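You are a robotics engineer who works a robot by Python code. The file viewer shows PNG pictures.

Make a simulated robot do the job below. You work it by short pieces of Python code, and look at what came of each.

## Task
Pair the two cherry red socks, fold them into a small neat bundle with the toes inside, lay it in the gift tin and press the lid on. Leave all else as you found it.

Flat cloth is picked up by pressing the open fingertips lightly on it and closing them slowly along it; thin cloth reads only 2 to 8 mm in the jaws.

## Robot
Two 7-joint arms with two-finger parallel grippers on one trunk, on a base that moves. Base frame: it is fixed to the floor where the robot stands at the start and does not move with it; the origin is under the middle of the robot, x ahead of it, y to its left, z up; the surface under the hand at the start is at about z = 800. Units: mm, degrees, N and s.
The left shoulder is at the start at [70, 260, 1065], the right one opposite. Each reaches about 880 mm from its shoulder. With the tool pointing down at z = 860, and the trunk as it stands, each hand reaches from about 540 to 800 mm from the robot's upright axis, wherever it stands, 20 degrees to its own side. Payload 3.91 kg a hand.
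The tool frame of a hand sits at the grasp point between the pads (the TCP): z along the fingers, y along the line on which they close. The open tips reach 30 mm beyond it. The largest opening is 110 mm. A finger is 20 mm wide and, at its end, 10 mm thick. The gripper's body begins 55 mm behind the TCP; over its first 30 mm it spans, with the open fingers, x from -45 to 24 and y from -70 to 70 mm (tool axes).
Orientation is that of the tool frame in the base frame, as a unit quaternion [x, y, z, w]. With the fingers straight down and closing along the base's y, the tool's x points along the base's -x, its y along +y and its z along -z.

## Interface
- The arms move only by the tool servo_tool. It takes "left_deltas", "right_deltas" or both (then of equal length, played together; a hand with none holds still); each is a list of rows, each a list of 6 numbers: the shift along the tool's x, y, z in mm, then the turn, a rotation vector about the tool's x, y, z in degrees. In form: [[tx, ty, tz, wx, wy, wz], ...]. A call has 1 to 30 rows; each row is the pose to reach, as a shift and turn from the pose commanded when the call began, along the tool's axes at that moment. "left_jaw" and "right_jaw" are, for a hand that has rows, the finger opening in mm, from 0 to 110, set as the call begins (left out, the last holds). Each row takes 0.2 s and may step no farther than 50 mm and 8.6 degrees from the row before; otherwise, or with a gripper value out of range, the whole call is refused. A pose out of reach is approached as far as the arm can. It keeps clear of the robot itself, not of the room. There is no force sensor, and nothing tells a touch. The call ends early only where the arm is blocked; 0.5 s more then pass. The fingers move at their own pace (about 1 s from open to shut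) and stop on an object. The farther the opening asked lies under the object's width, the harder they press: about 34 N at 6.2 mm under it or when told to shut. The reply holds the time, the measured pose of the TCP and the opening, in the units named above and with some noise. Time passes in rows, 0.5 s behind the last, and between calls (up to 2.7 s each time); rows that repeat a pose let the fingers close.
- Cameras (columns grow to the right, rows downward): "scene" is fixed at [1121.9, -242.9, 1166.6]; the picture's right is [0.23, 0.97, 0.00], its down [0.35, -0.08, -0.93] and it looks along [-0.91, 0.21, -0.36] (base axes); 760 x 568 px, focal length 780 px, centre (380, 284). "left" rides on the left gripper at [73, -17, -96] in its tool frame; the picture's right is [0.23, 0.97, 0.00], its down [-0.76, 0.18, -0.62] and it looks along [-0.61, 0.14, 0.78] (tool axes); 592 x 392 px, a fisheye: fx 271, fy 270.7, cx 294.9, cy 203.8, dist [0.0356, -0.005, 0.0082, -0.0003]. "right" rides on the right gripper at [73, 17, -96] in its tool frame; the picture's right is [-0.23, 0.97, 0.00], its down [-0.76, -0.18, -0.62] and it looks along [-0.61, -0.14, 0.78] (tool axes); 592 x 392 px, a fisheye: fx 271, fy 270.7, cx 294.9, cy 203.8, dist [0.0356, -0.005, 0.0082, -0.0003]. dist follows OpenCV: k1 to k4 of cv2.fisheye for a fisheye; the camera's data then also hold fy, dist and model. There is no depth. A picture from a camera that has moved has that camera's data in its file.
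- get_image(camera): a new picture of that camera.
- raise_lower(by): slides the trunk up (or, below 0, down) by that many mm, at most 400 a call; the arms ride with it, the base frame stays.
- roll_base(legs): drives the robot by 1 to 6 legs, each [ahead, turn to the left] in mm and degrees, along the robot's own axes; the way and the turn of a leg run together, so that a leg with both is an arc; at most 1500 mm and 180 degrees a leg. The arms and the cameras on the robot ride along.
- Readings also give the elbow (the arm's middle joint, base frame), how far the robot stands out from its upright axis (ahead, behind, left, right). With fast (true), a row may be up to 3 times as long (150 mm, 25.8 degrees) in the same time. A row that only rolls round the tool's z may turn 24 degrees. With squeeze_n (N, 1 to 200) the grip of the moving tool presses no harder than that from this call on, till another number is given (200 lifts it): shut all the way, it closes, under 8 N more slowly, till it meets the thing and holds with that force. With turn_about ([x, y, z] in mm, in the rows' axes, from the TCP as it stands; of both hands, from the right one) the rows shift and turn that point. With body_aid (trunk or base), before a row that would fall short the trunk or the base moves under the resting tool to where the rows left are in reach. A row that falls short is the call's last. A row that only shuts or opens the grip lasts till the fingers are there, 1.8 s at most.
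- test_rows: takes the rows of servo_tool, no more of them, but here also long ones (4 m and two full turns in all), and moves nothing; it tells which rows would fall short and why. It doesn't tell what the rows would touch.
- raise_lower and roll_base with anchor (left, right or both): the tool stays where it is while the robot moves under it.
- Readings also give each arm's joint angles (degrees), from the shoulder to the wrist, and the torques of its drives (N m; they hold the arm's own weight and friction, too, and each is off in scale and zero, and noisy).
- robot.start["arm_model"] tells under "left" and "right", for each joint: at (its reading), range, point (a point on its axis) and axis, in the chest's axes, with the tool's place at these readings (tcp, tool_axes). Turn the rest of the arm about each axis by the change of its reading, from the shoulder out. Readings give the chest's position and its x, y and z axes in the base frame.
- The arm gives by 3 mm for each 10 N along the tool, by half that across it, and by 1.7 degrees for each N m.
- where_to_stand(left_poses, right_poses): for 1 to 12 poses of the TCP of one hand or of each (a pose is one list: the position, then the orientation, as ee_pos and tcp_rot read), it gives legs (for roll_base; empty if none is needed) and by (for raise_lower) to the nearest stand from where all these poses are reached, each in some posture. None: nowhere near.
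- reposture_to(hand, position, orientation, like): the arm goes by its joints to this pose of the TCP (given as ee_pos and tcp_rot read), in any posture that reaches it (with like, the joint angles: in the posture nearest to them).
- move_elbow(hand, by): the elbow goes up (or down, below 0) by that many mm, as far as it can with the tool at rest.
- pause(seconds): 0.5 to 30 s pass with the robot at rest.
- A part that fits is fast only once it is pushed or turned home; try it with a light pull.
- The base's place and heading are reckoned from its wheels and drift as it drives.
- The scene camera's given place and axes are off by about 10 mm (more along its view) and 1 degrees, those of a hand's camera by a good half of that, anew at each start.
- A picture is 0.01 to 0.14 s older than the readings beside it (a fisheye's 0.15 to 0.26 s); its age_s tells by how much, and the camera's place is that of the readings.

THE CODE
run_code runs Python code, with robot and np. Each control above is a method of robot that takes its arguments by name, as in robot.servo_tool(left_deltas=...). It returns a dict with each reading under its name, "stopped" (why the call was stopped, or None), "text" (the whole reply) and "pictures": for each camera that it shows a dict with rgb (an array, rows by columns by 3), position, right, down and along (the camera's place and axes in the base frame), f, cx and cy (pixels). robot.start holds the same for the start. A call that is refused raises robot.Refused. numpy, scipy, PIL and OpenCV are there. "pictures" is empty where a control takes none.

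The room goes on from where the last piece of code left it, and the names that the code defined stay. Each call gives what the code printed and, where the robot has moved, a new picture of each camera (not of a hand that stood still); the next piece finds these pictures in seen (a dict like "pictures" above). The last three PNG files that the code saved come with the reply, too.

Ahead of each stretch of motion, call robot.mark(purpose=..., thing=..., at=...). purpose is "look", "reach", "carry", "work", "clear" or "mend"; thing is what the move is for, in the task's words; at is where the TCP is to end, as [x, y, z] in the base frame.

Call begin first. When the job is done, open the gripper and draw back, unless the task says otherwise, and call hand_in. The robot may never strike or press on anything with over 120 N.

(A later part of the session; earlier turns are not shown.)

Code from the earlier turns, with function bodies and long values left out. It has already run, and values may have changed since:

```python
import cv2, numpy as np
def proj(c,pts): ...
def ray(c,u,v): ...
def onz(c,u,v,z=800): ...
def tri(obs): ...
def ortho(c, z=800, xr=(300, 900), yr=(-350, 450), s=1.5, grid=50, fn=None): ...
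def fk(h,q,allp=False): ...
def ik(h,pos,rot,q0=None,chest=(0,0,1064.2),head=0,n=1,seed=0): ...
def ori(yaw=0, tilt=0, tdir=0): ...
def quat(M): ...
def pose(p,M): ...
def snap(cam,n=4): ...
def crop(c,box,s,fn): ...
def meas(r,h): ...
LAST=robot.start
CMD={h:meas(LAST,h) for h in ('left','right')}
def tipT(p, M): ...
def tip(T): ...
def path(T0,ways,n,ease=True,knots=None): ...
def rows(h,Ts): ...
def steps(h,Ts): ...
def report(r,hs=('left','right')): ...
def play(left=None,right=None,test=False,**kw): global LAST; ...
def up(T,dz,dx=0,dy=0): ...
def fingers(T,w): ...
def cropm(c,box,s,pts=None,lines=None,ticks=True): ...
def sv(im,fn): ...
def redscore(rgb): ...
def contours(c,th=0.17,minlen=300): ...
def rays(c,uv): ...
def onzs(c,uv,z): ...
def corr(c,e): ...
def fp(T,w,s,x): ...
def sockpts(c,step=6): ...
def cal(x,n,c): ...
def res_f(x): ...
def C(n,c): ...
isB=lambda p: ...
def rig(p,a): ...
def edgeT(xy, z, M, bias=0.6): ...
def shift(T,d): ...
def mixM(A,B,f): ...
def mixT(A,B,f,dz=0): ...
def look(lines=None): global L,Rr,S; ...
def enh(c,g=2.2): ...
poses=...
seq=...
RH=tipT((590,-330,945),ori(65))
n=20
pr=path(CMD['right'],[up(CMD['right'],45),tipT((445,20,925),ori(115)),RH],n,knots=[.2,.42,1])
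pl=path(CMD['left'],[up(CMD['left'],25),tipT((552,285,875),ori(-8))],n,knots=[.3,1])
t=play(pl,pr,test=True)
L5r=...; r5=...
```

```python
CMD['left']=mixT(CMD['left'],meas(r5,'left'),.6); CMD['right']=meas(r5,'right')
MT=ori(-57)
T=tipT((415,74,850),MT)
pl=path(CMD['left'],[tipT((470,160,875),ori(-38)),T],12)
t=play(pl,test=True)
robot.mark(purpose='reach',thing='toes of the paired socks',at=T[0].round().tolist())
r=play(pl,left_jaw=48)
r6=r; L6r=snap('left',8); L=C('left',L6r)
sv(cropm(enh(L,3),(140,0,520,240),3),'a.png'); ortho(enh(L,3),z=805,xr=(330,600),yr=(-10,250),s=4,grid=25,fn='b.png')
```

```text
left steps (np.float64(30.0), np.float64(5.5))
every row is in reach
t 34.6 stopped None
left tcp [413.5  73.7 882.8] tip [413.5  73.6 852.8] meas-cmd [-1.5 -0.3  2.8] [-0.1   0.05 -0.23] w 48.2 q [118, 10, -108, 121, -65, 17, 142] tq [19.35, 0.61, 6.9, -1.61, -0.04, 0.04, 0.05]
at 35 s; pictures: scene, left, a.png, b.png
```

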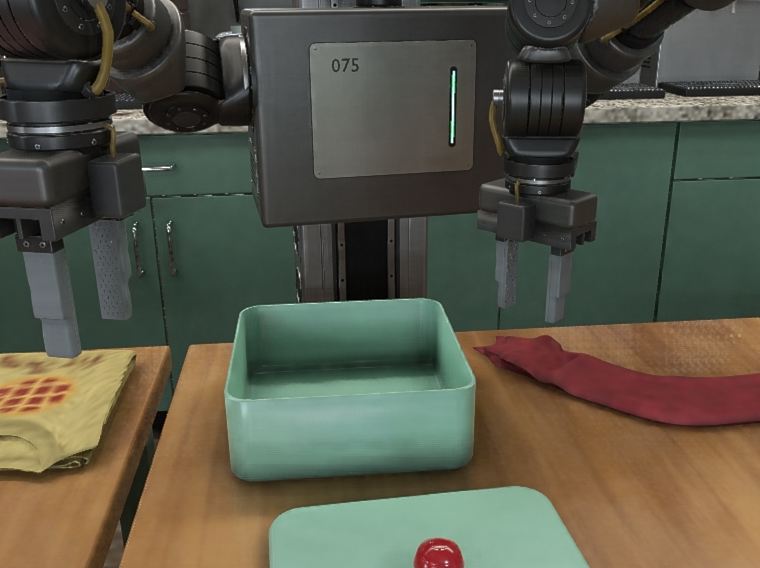

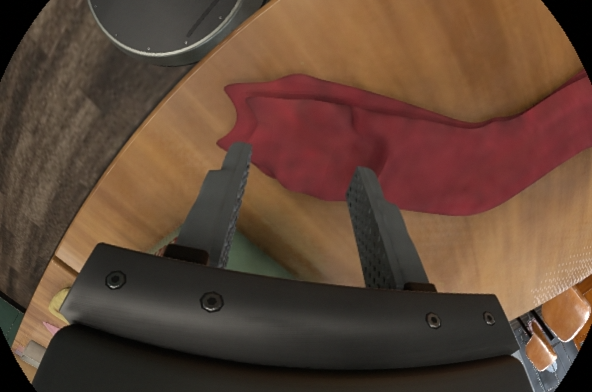

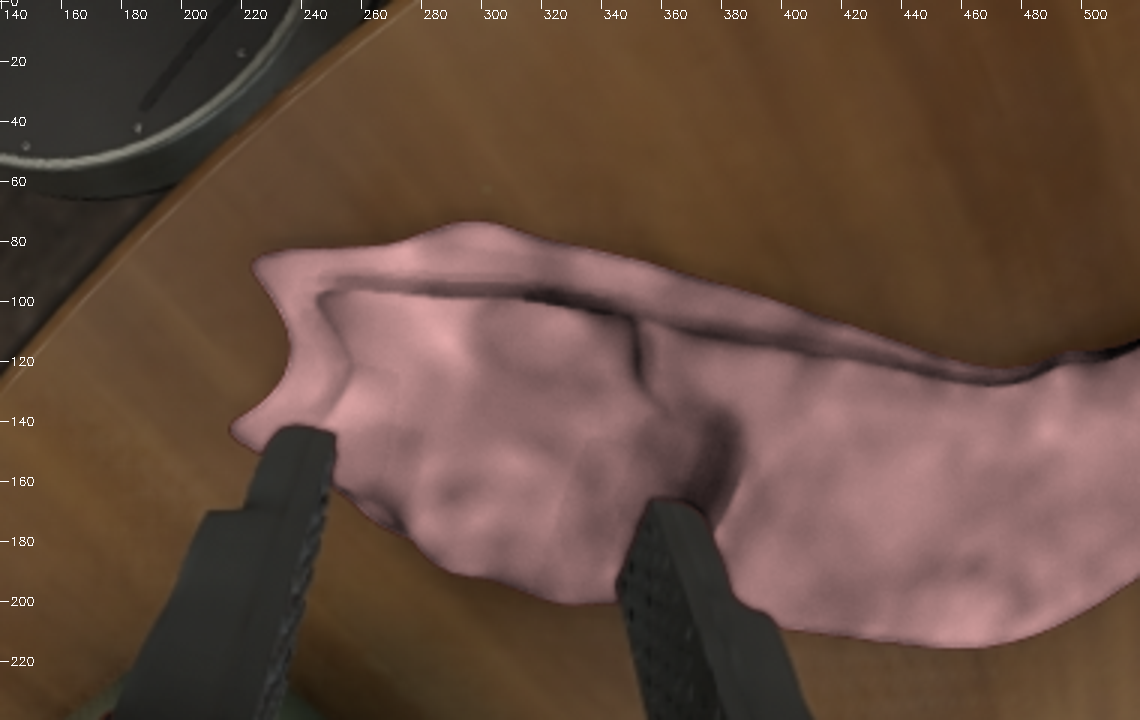

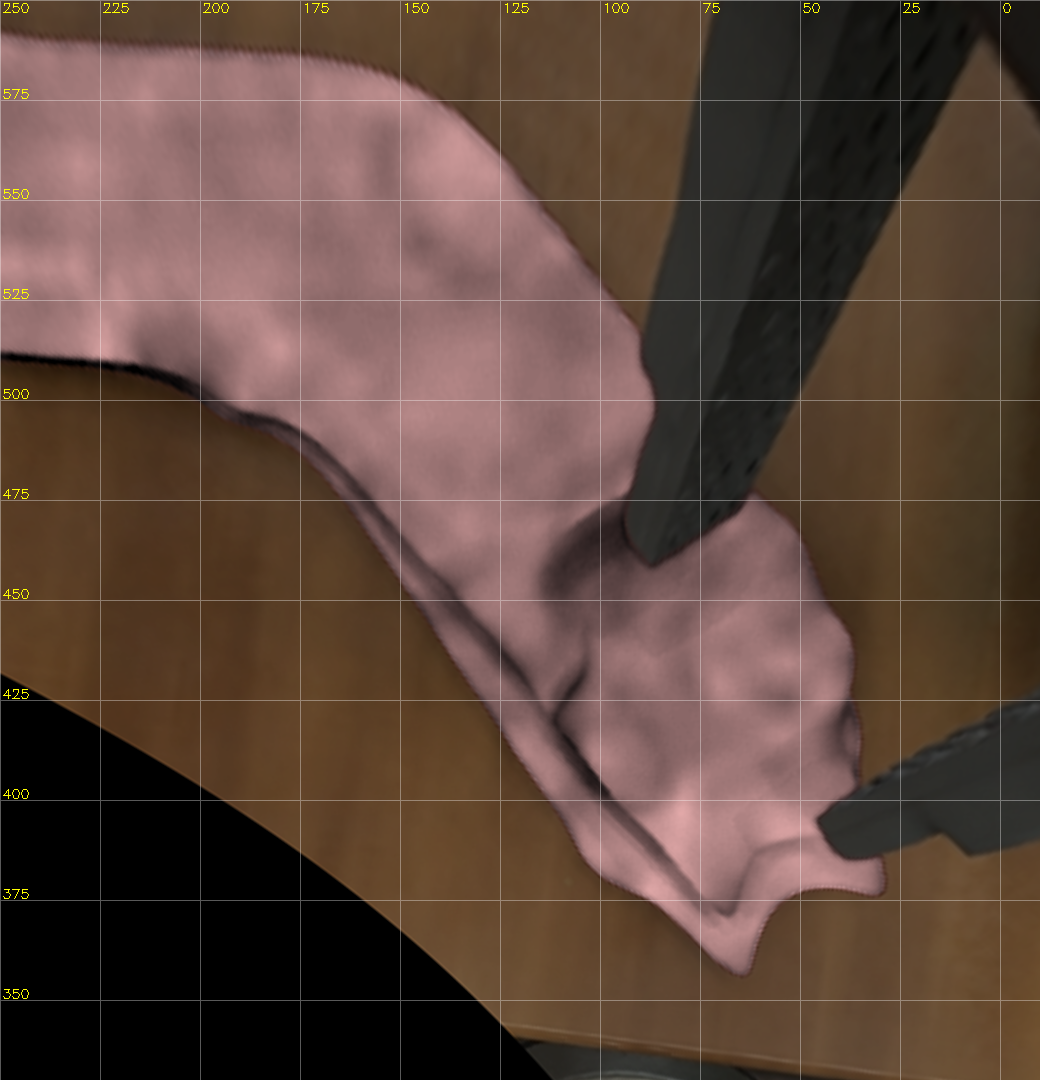

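```python
CMD['left']=mixT(CMD['left'],meas(r6,'left'),.7)
GT=tipT((417,77,802.3),MT); f=MT[:,1]; print(f)
pl=path(CMD['left'],[up(GT,7),GT],7,knots=[.7,1])
robot.mark(purpose='reach',thing='toes of the paired socks',at=GT[0].round().tolist())
r=play(pl)
if 1.0<meas(r,'left')[0][2]-GT[0][2]<5:
    robot.mark(purpose='work',thing='toes of the paired socks (pinch)',at=shift(GT,f*18)[0].round().tolist())
    r=play([shift(GT,f*18*k) for k in (0.05,.2,.4,.6,.8,1,1,1)],left_jaw=0,squeeze_n=7)
L=C('left',snap('left',6)); S=C('scene',snap('scene',4))
sv(cropm(enh(L,3),(140,0,520,240),3),'a.png'); sv(cropm(enh(S,3),(460,300,760,460),4),'b.png')
```

```text
[0.83867057 0.54463904 0.        ]
t 36.2 stopped None
left tcp [417.9  77.6 834.1] tip [417.9  77.6 804.1] meas-cmd [0.9 0.6 1.8] [ 0.    0.   -0.13] w 48.2 q [112, 10, -112, 120, -63, 10, 141] tq [18.94, 0.47, 6.55, -0.26, -0.02, -0.03, 0.03]
t 40.9 stopped None
left tcp [431.7  87.1 833.8] tip [431.8  87.1 803.8] meas-cmd [-0.4  0.3  1.5] [-0.05 -0.1   0.03] w 8.1 q [112, 11, -113, 118, -64, 10, 138] tq [18.03, 1.01, 5.76, -0.98, -0.41, -0.18, 0.02]
at 41 s; pictures: scene, left, a.png, b.png
```

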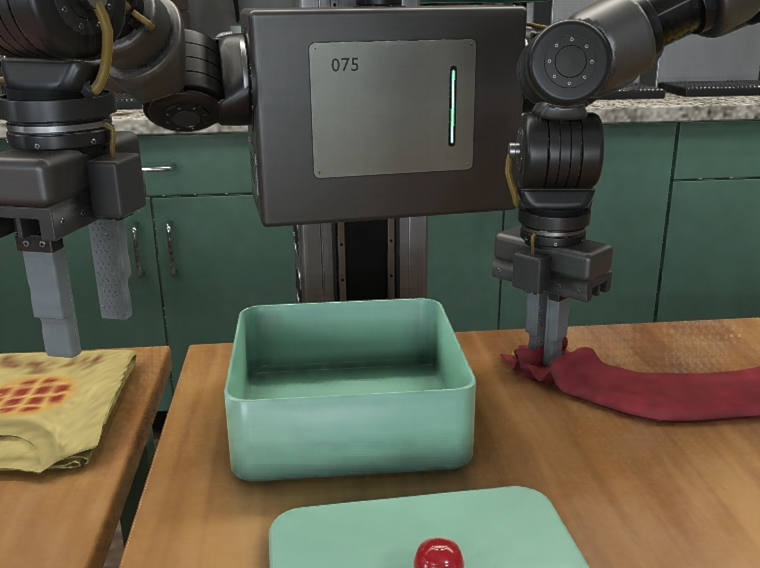

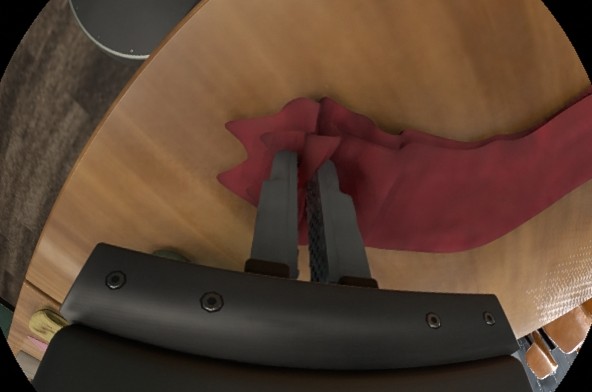

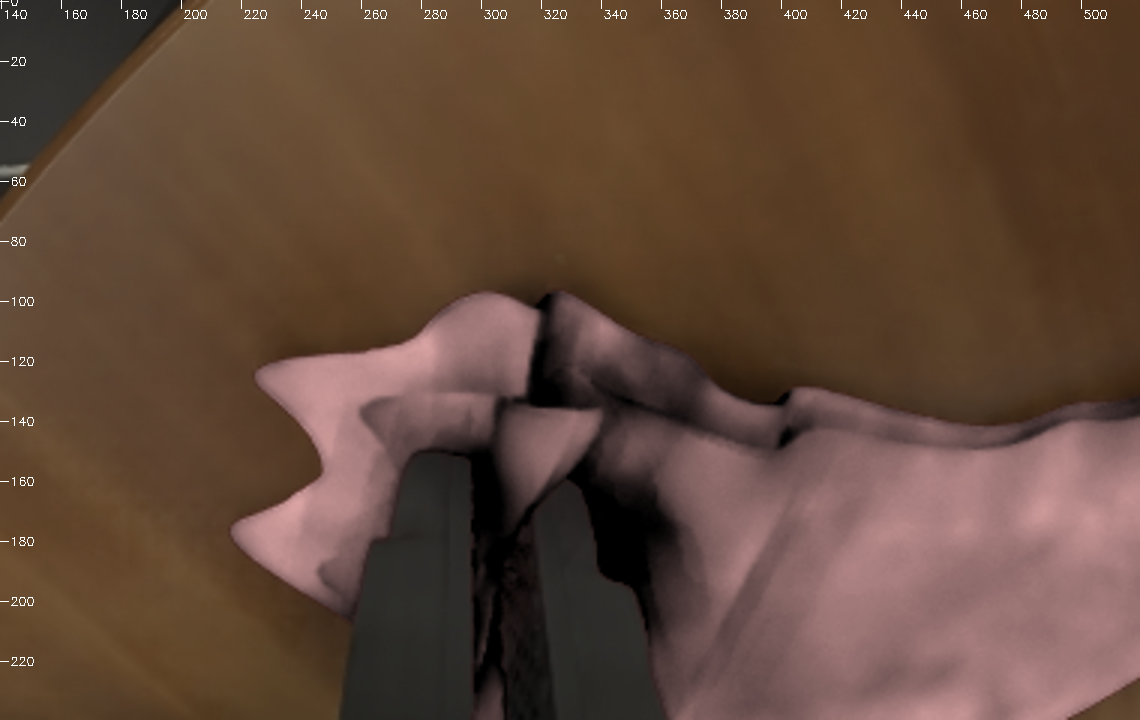

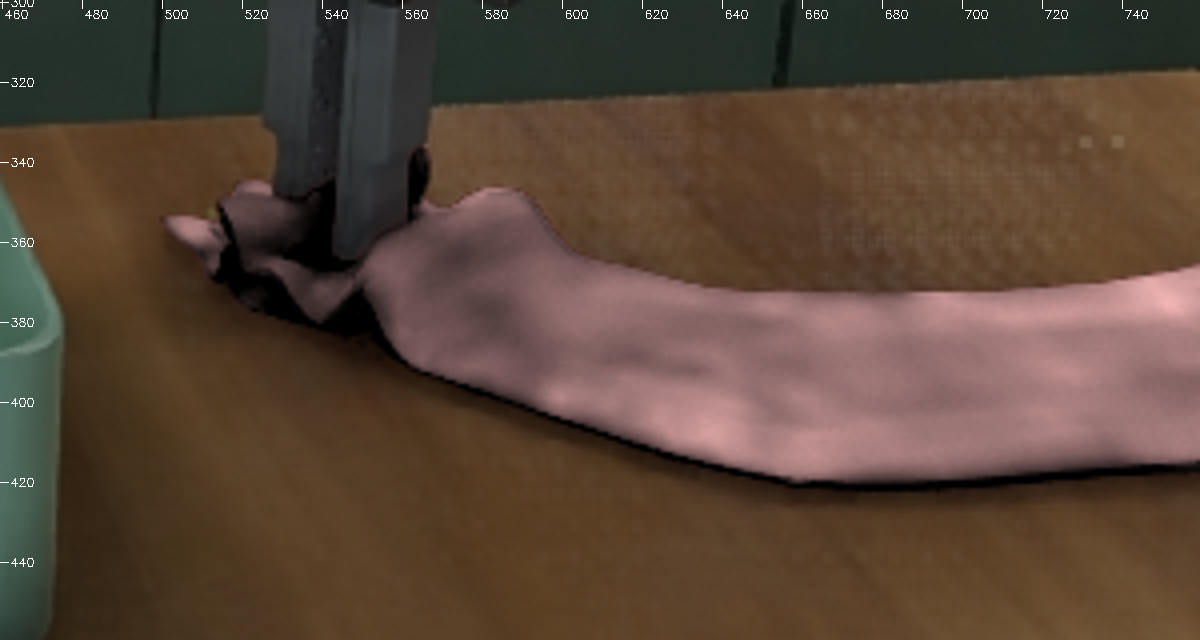

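```python
ortho(enh(L,3),z=805,xr=(350,620),yr=(10,400),s=3,grid=25,fn='a.png')
ortho(enh(S,3),z=804,xr=(350,620),yr=(10,400),s=3,grid=25,fn='b.png')
ortho(enh(C('left',L5r),3),z=805,xr=(350,620),yr=(10,400),s=3,grid=25,fn='c.png')
```

```text
at 41 s; pictures: a.png, b.png, c.png
```

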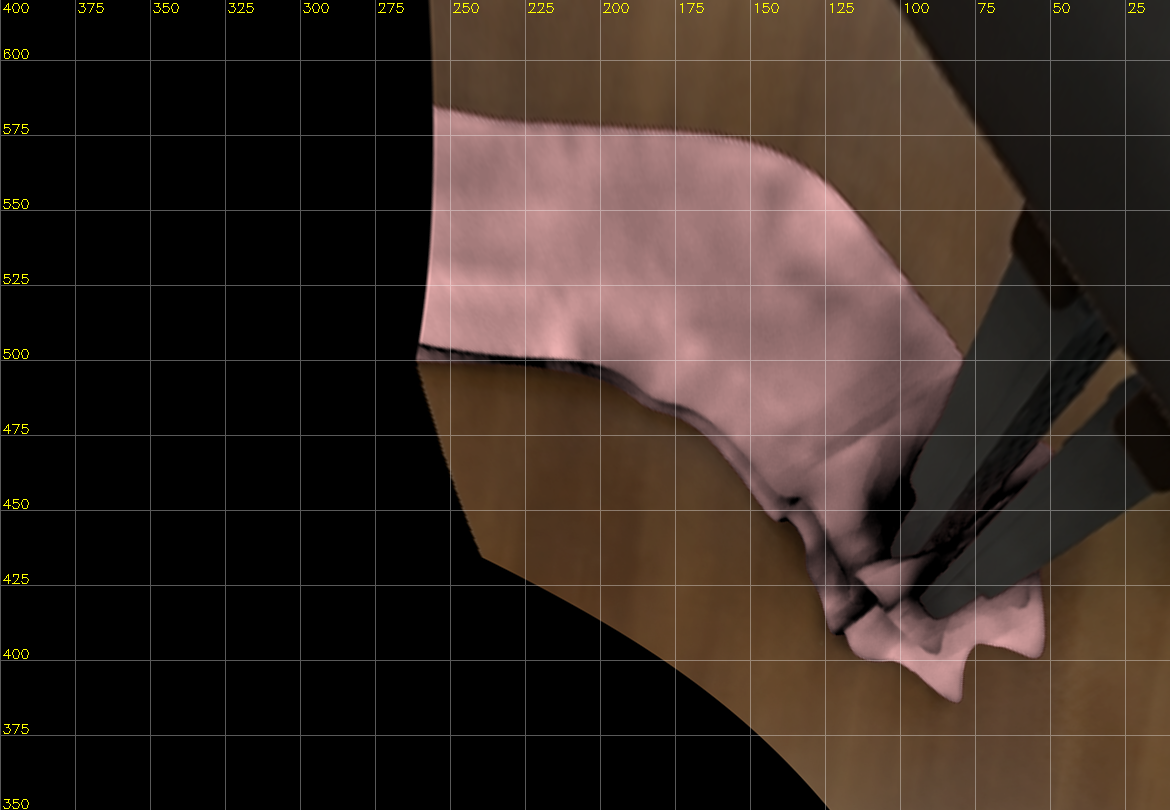

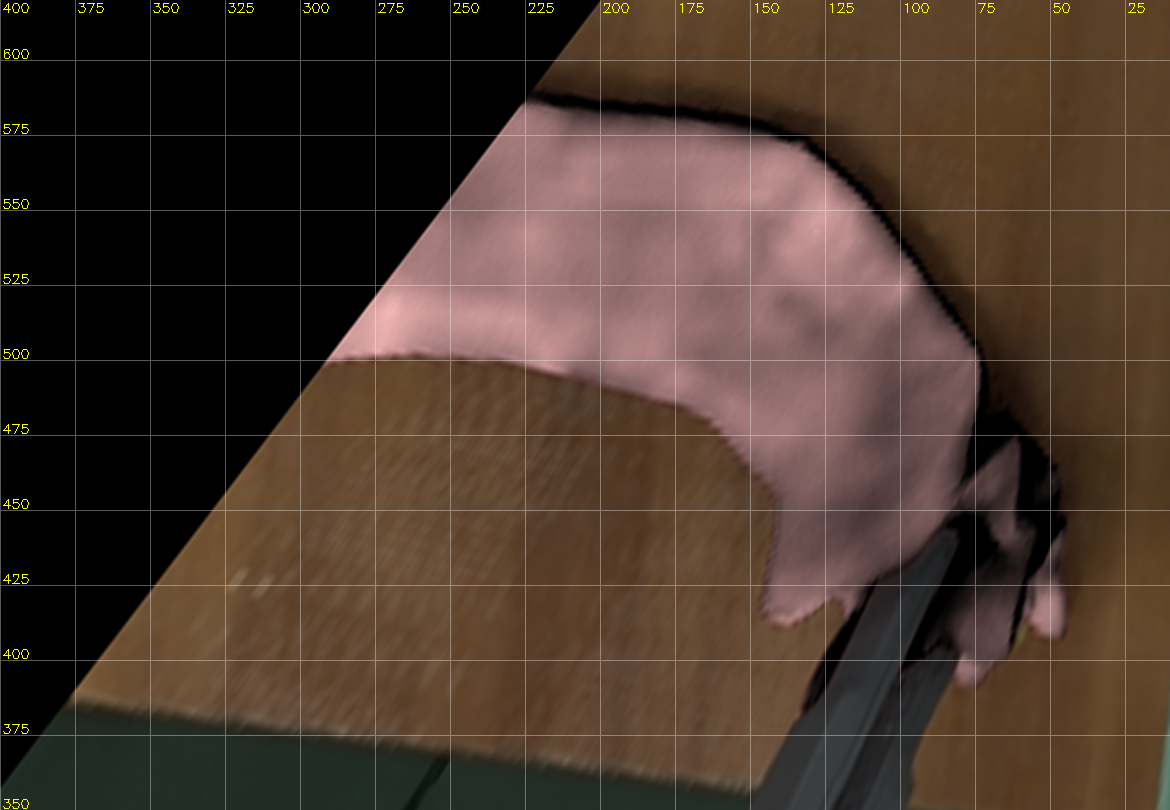

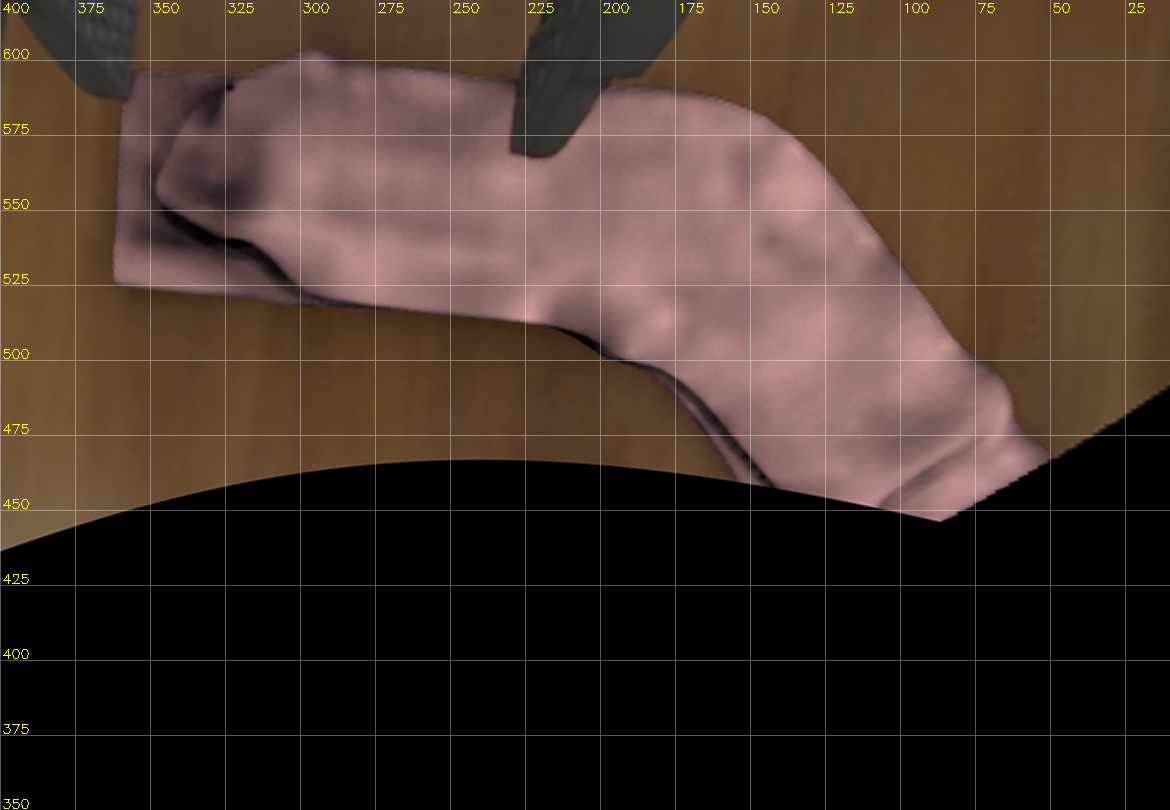

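```python
ways=[tipT((452,99,848),ori(-53,5,215)),tipT((497,132,880),ori(-40,18,230)),tipT((525,180,862),ori(-27,34,243)),tipT((535,205,830),ori(-21,45,249))]
pl=path(CMD['left'],ways,20)
t=play(pl,test=True)
if 'every row' in t['text']:
    robot.mark(purpose='work',thing='fold the toes in over the paired socks',at=ways[-1][0].round().tolist())
    r=play(pl,squeeze_n=15)
    L=C('left',snap('left',6)); S=C('scene',snap('scene',4))
    sv(cropm(enh(L,3),(100,0,520,260),3),'a.png'); sv(cropm(enh(S,3),(540,290,760,460),5),'b.png')
```

```text
left steps (np.float64(16.9), np.float64(4.1))
every row is in reach
t 45.8 stopped None
left tcp [543.8 225.5 849.5] tip [536.1 205.8 828.2] meas-cmd [ 1.2  0.7 -1.7] [0.21 0.26 0.05] w 6.9 q [100, 42, -111, 85, -53, 49, 124] tq [21.37, -1.41, 9.01, -0.08, 0.82, 0.58, 0.11]
at 46 s; pictures: scene, left, a.png, b.png
```

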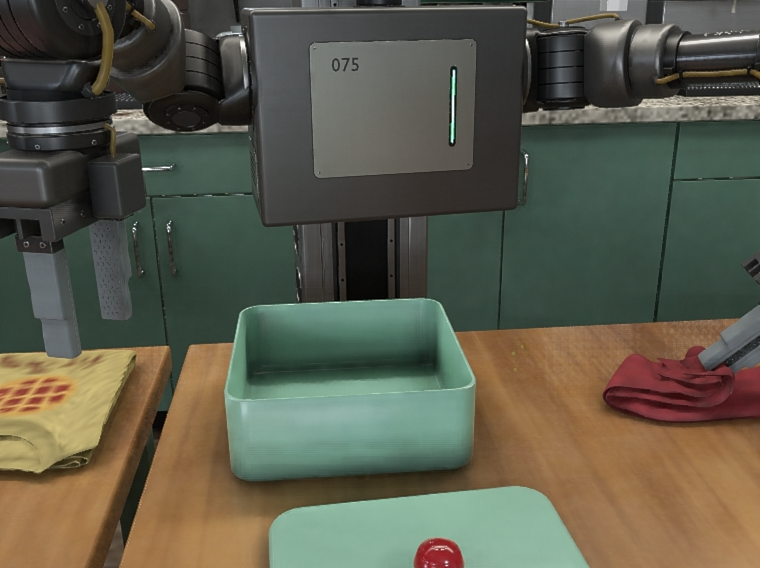

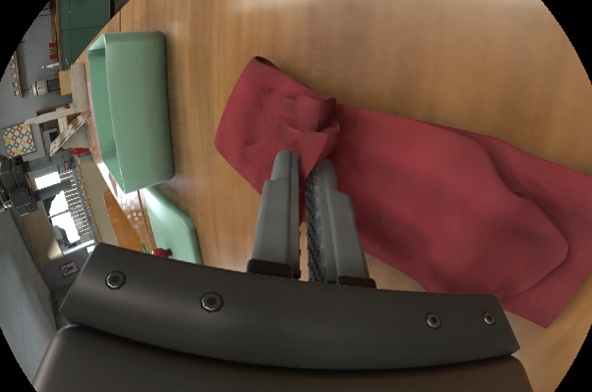

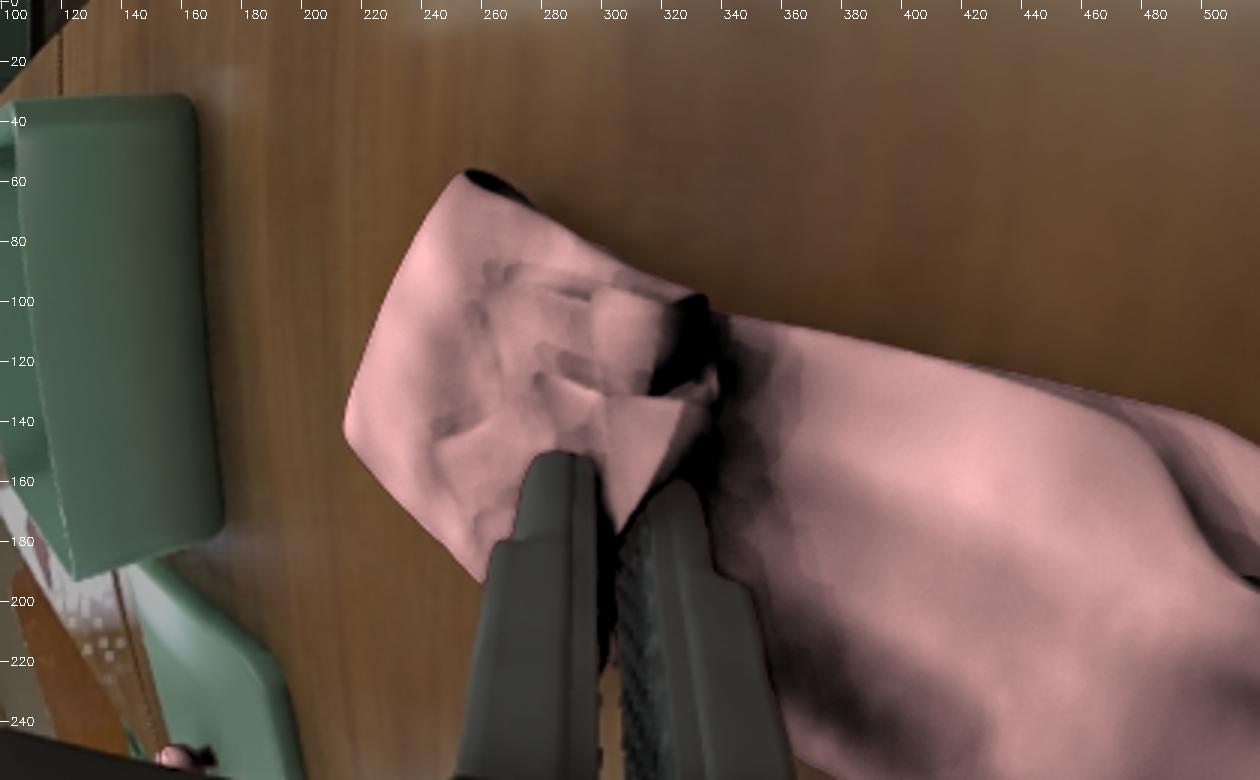

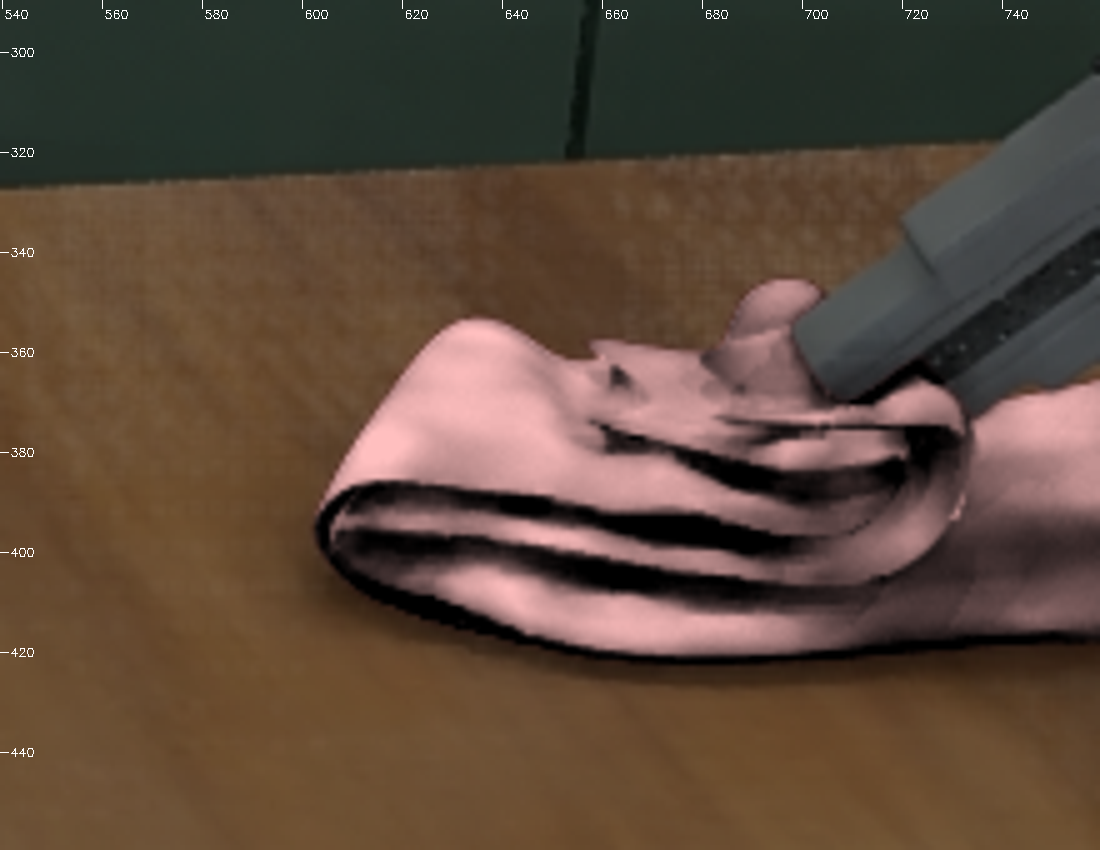

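```python
print(tri([(S,603,395),(L,214,142)]),tri([(S,631,354),(L,252,58)]))
print('tips',tri([(S,657,374),(L,243,143)]),tri([(S,657.5,358),(L,262,89)]))
ortho(enh(L,3),z=806,xr=(430,620),yr=(60,380),s=4,grid=25,fn='a.png')
ortho(enh(L,3),z=822,xr=(430,620),yr=(60,380),s=4,grid=25,fn='b.png')
```

```text
(array([532.87913219,  97.56985833, 814.37980574]), [1.3855217284412957, 1.3855217284413606]) (array([472.32625155, 161.13585799, 819.82805472]), [0.22186724793553989, 0.22186724793526297])
tips (array([526.11179287, 155.72821893, 825.49313098]), [1.3495057454689903, 1.3495057454692547]) (array([492.93607339, 176.60794636, 824.42074103]), [1.3316085068359451, 1.3316085068358083])
at 46 s; pictures: a.png, b.png
```

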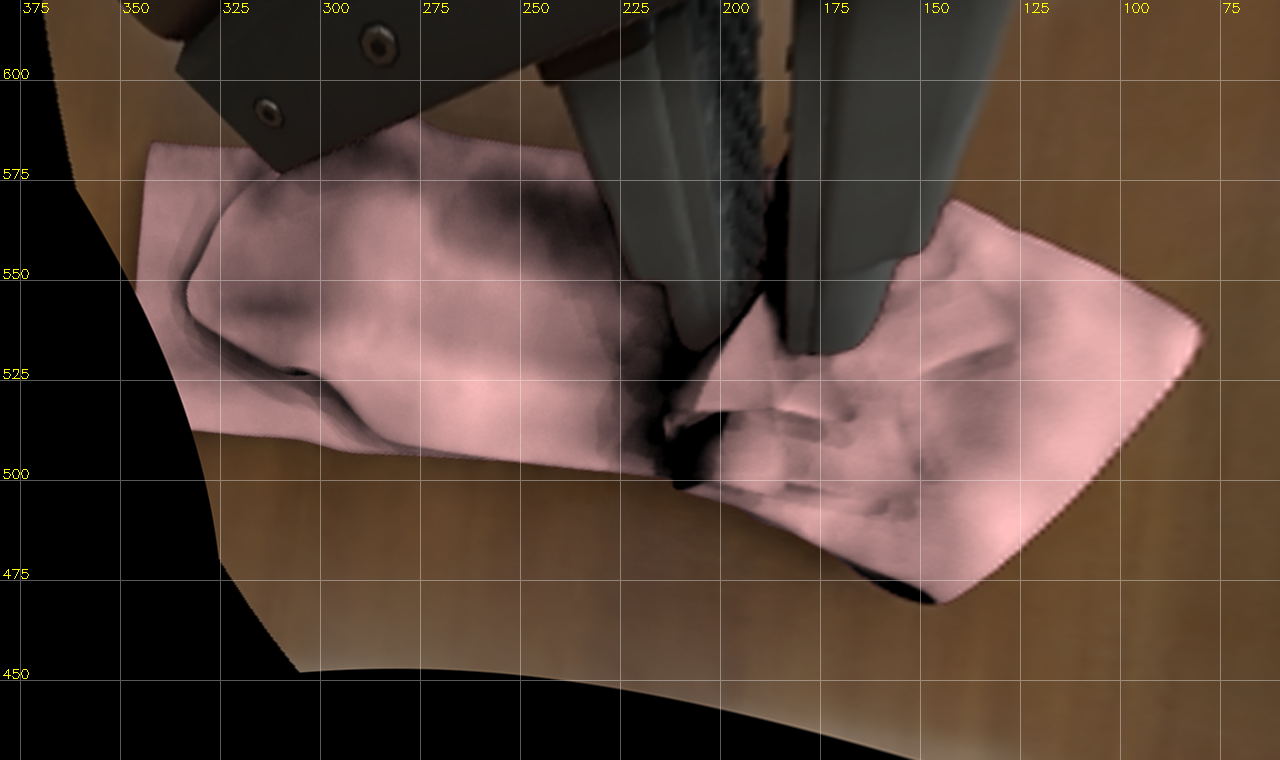

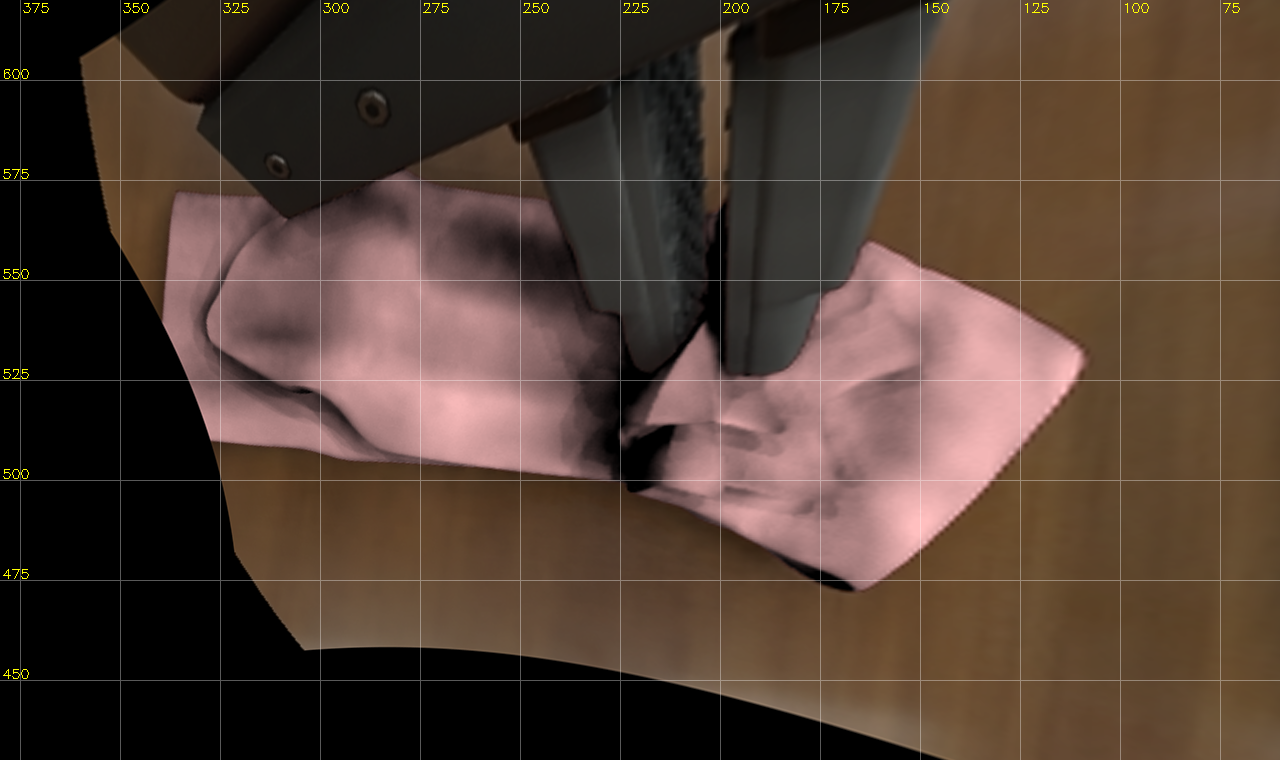

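```python
T0=CMD['left']; d=np.array([np.cos(np.radians(69)),np.sin(np.radians(69)),0])
MC=ori(-4)
ways=[shift(T0,d*3+[0,0,6]),shift(T0,d*35+[0,0,20]),tipT((548,285,868),ori(-10,18,255)),tipT((547,312,850),MC)]
pl=[shift(T0,[0,0,2]),shift(T0,[0,0,4])]
pl+=path(pl[-1],ways,16,knots=[.08,.3,.68,1])
t=play(pl,test=True)
if 'every row' in t['text']:
    robot.mark(purpose='reach',thing='cuffs of the paired socks',at=ways[-1][0].round().tolist())
    r=play(pl,left_jaw=40)
    r7=r; L7r=snap('left',8); L=C('left',L7r); S=C('scene',snap('scene',4))
    sv(cropm(enh(L,3),(20,0,440,260),3),'a.png'); sv(cropm(enh(S,3),(540,290,760,460),5),'b.png'); ortho(enh(L,3),z=805,xr=(430,620),yr=(60,380),s=4,grid=25,fn='c.png')
```

```text
left steps (np.float64(15.8), np.float64(6.4))
every row is in reach
t 49.8 stopped None
left tcp [547.7 313.4 880.9] tip [547.6 313.3 850.9] meas-cmd [0.7 1.4 0.9] [-0.11  0.23 -0.01] w 39.7 q [117, 36, -122, 97, -72, 20, 144] tq [20.42, -4.18, 7.73, -1.88, 0.1, 0.11, 0.01]
at 50 s; pictures: scene, left, a.png, b.png, c.png
```

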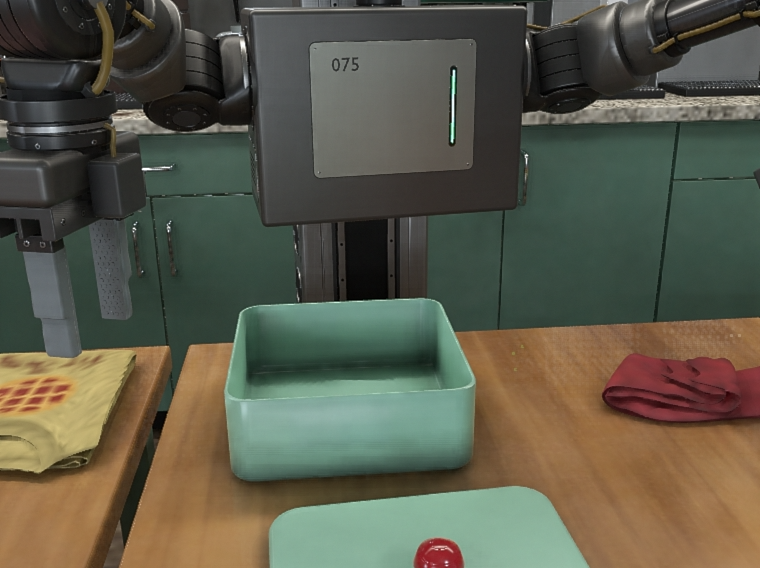

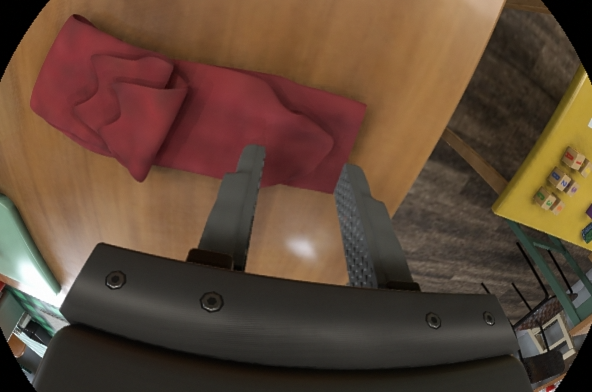

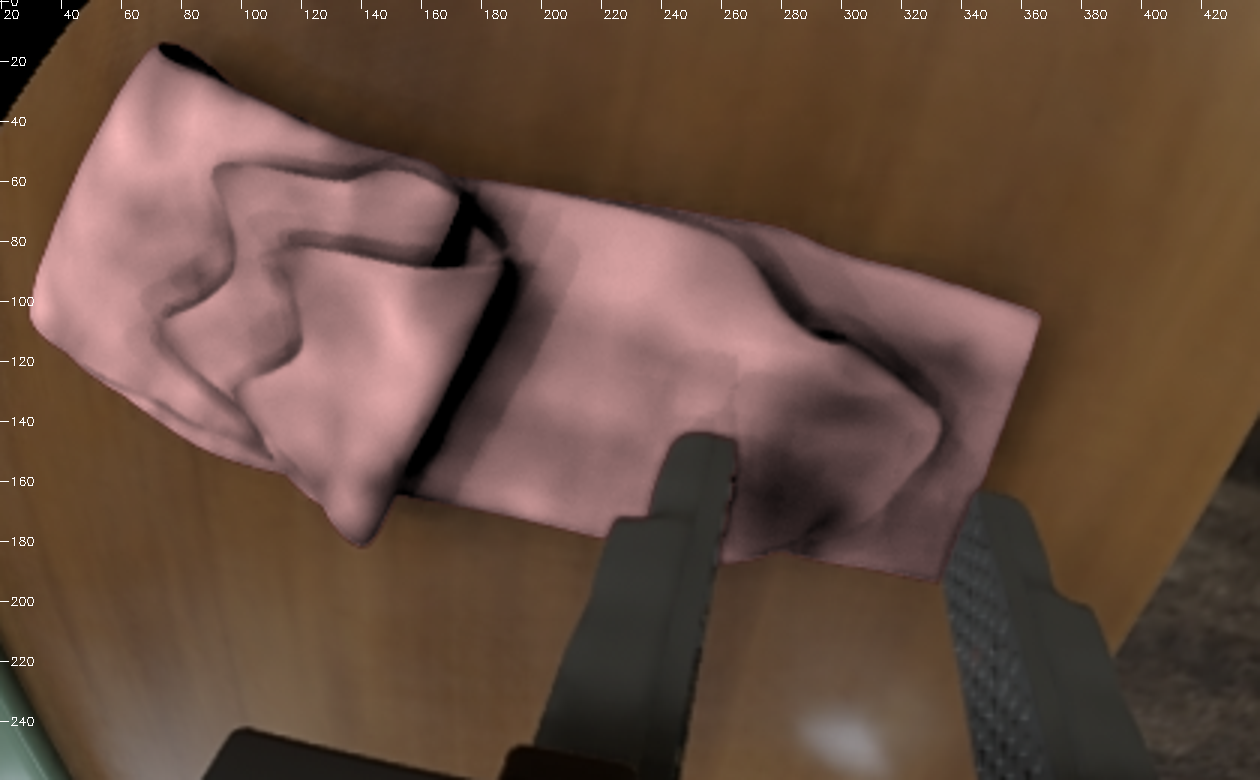

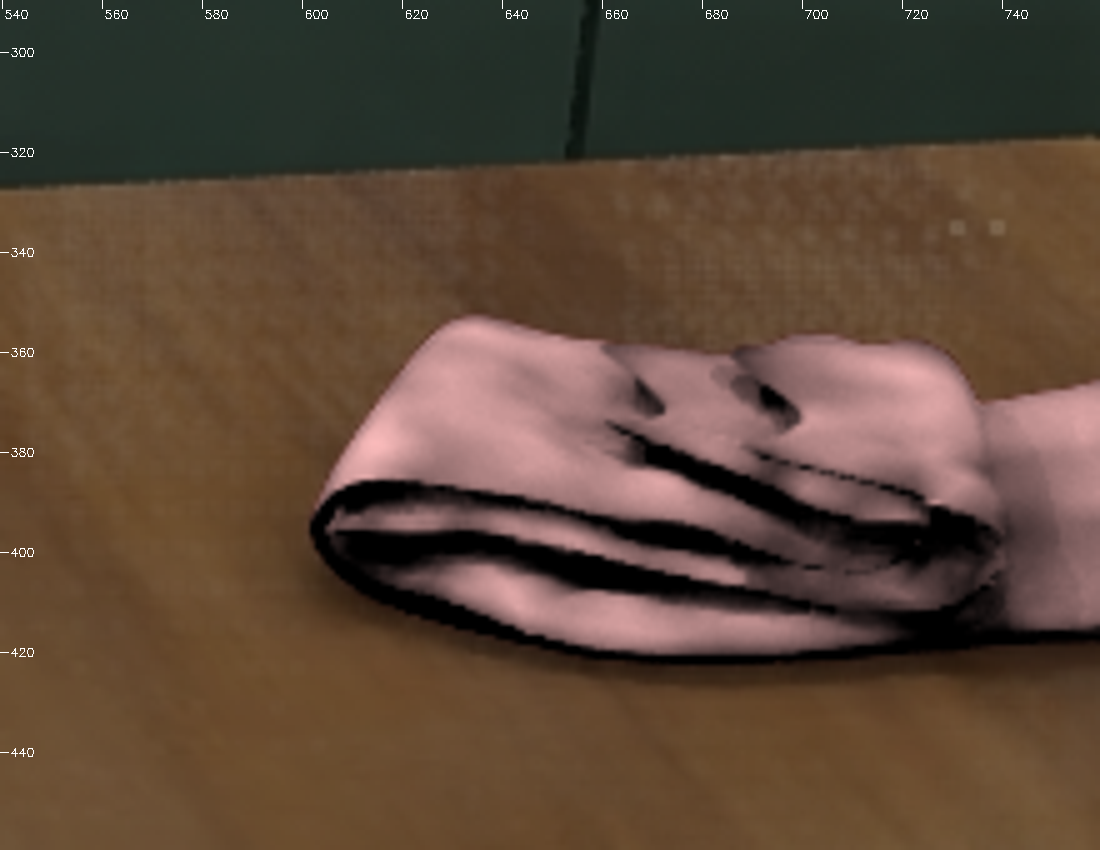

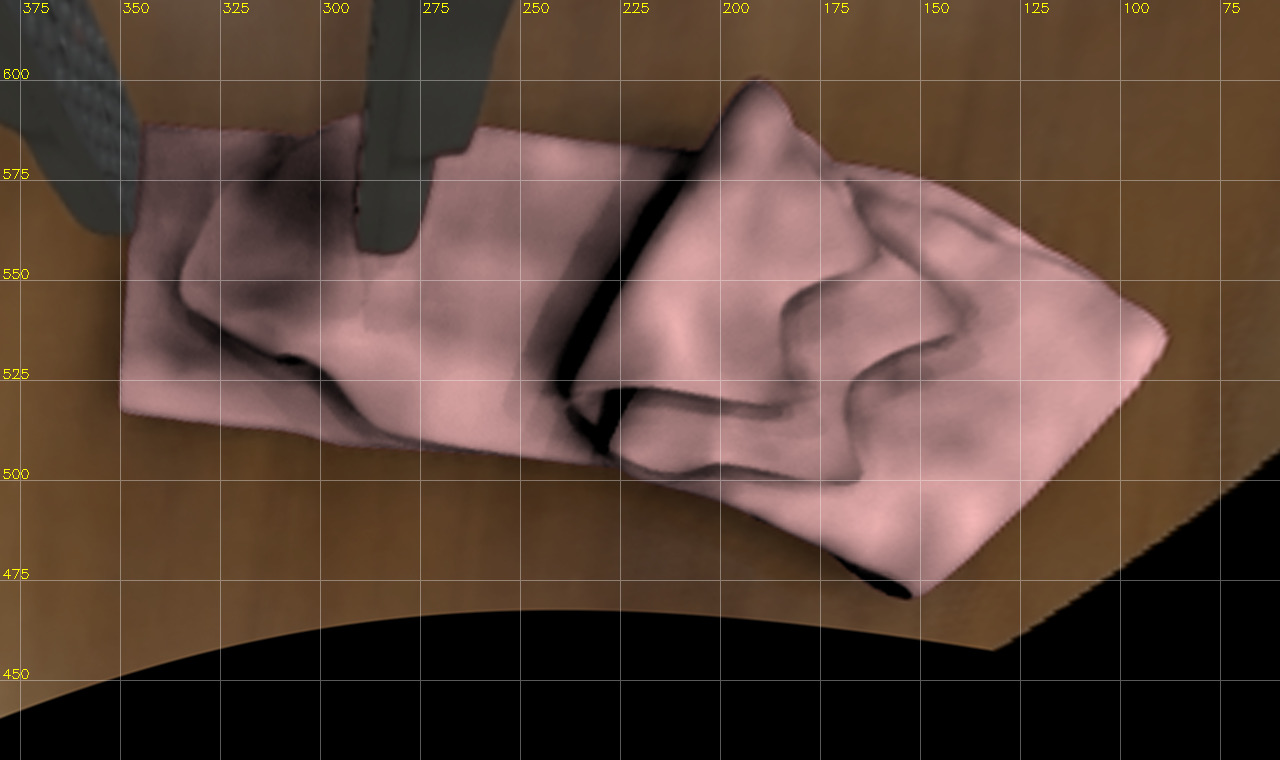

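```python
CMD['left']=mixT(CMD['left'],meas(r7,'left'),.6)
MCp=ori(-4,3.5,266); print(MCp[:,1])
GC=tipT((550,319.5,801.3),MCp)
pl=path(CMD['left'],[up(GC,7),GC],7,knots=[.7,1])
robot.mark(purpose='reach',thing='cuffs of the paired socks',at=GC[0].round().tolist())
r=play(pl)
L=C('left',snap('left',6)); sv(cropm(enh(L,3),(160,40,460,260),4),'a.png')
```

```text
[ 0.06962636  0.99570339 -0.06104854]
t 51.4 stopped None
left tcp [548.1 321.5 834.3] tip [548.2 319.7 804.4] meas-cmd [-2.   0.2  3.1] [ 0.04 -0.47  0.  ] w 39.7 q [112, 39, -122, 96, -67, 17, 142] tq [15.37, -4.39, 5.93, -0.27, 0.58, -0.16, 0.1]
at 51 s; pictures: scene, left, a.png
```

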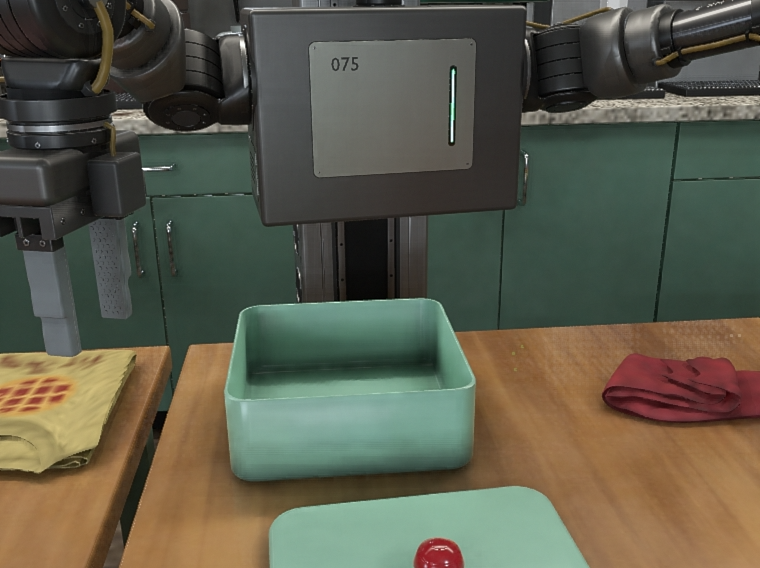

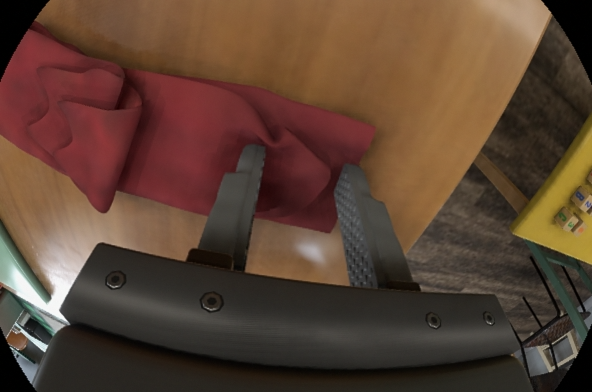

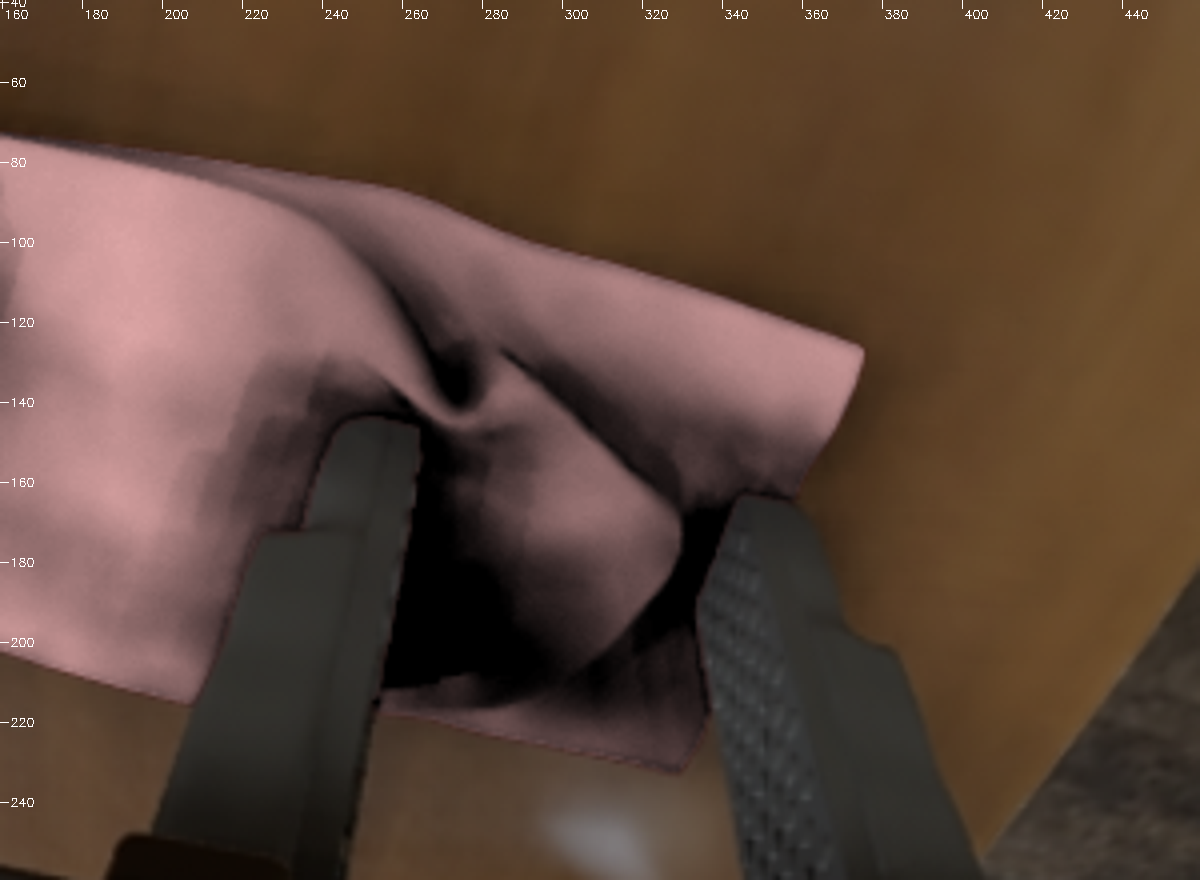

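```python
robot.mark(purpose='work',thing='cuffs of the paired socks (pinch)',at=GC[0].round().tolist())
r=play([up(GC,.3),up(GC,.5)],left_jaw=0,squeeze_n=7)
L=C('left',snap('left',6)); S=C('scene',snap('scene',4)); sv(cropm(enh(L,3),(0,0,460,260),3),'a.png')
```

```text
t 55.0 stopped None
left tcp [549.3 320.5 833.9] tip [549.4 318.5 804. ] meas-cmd [-0.8 -0.8  2.2] [-0.3  -0.33  0.23] w 6.1 q [111, 39, -121, 96, -67, 17, 142] tq [17.14, -2.3, 5.11, -0.6, -0.42, -0.3, -0.02]
at 56 s; pictures: scene, left, a.png
```

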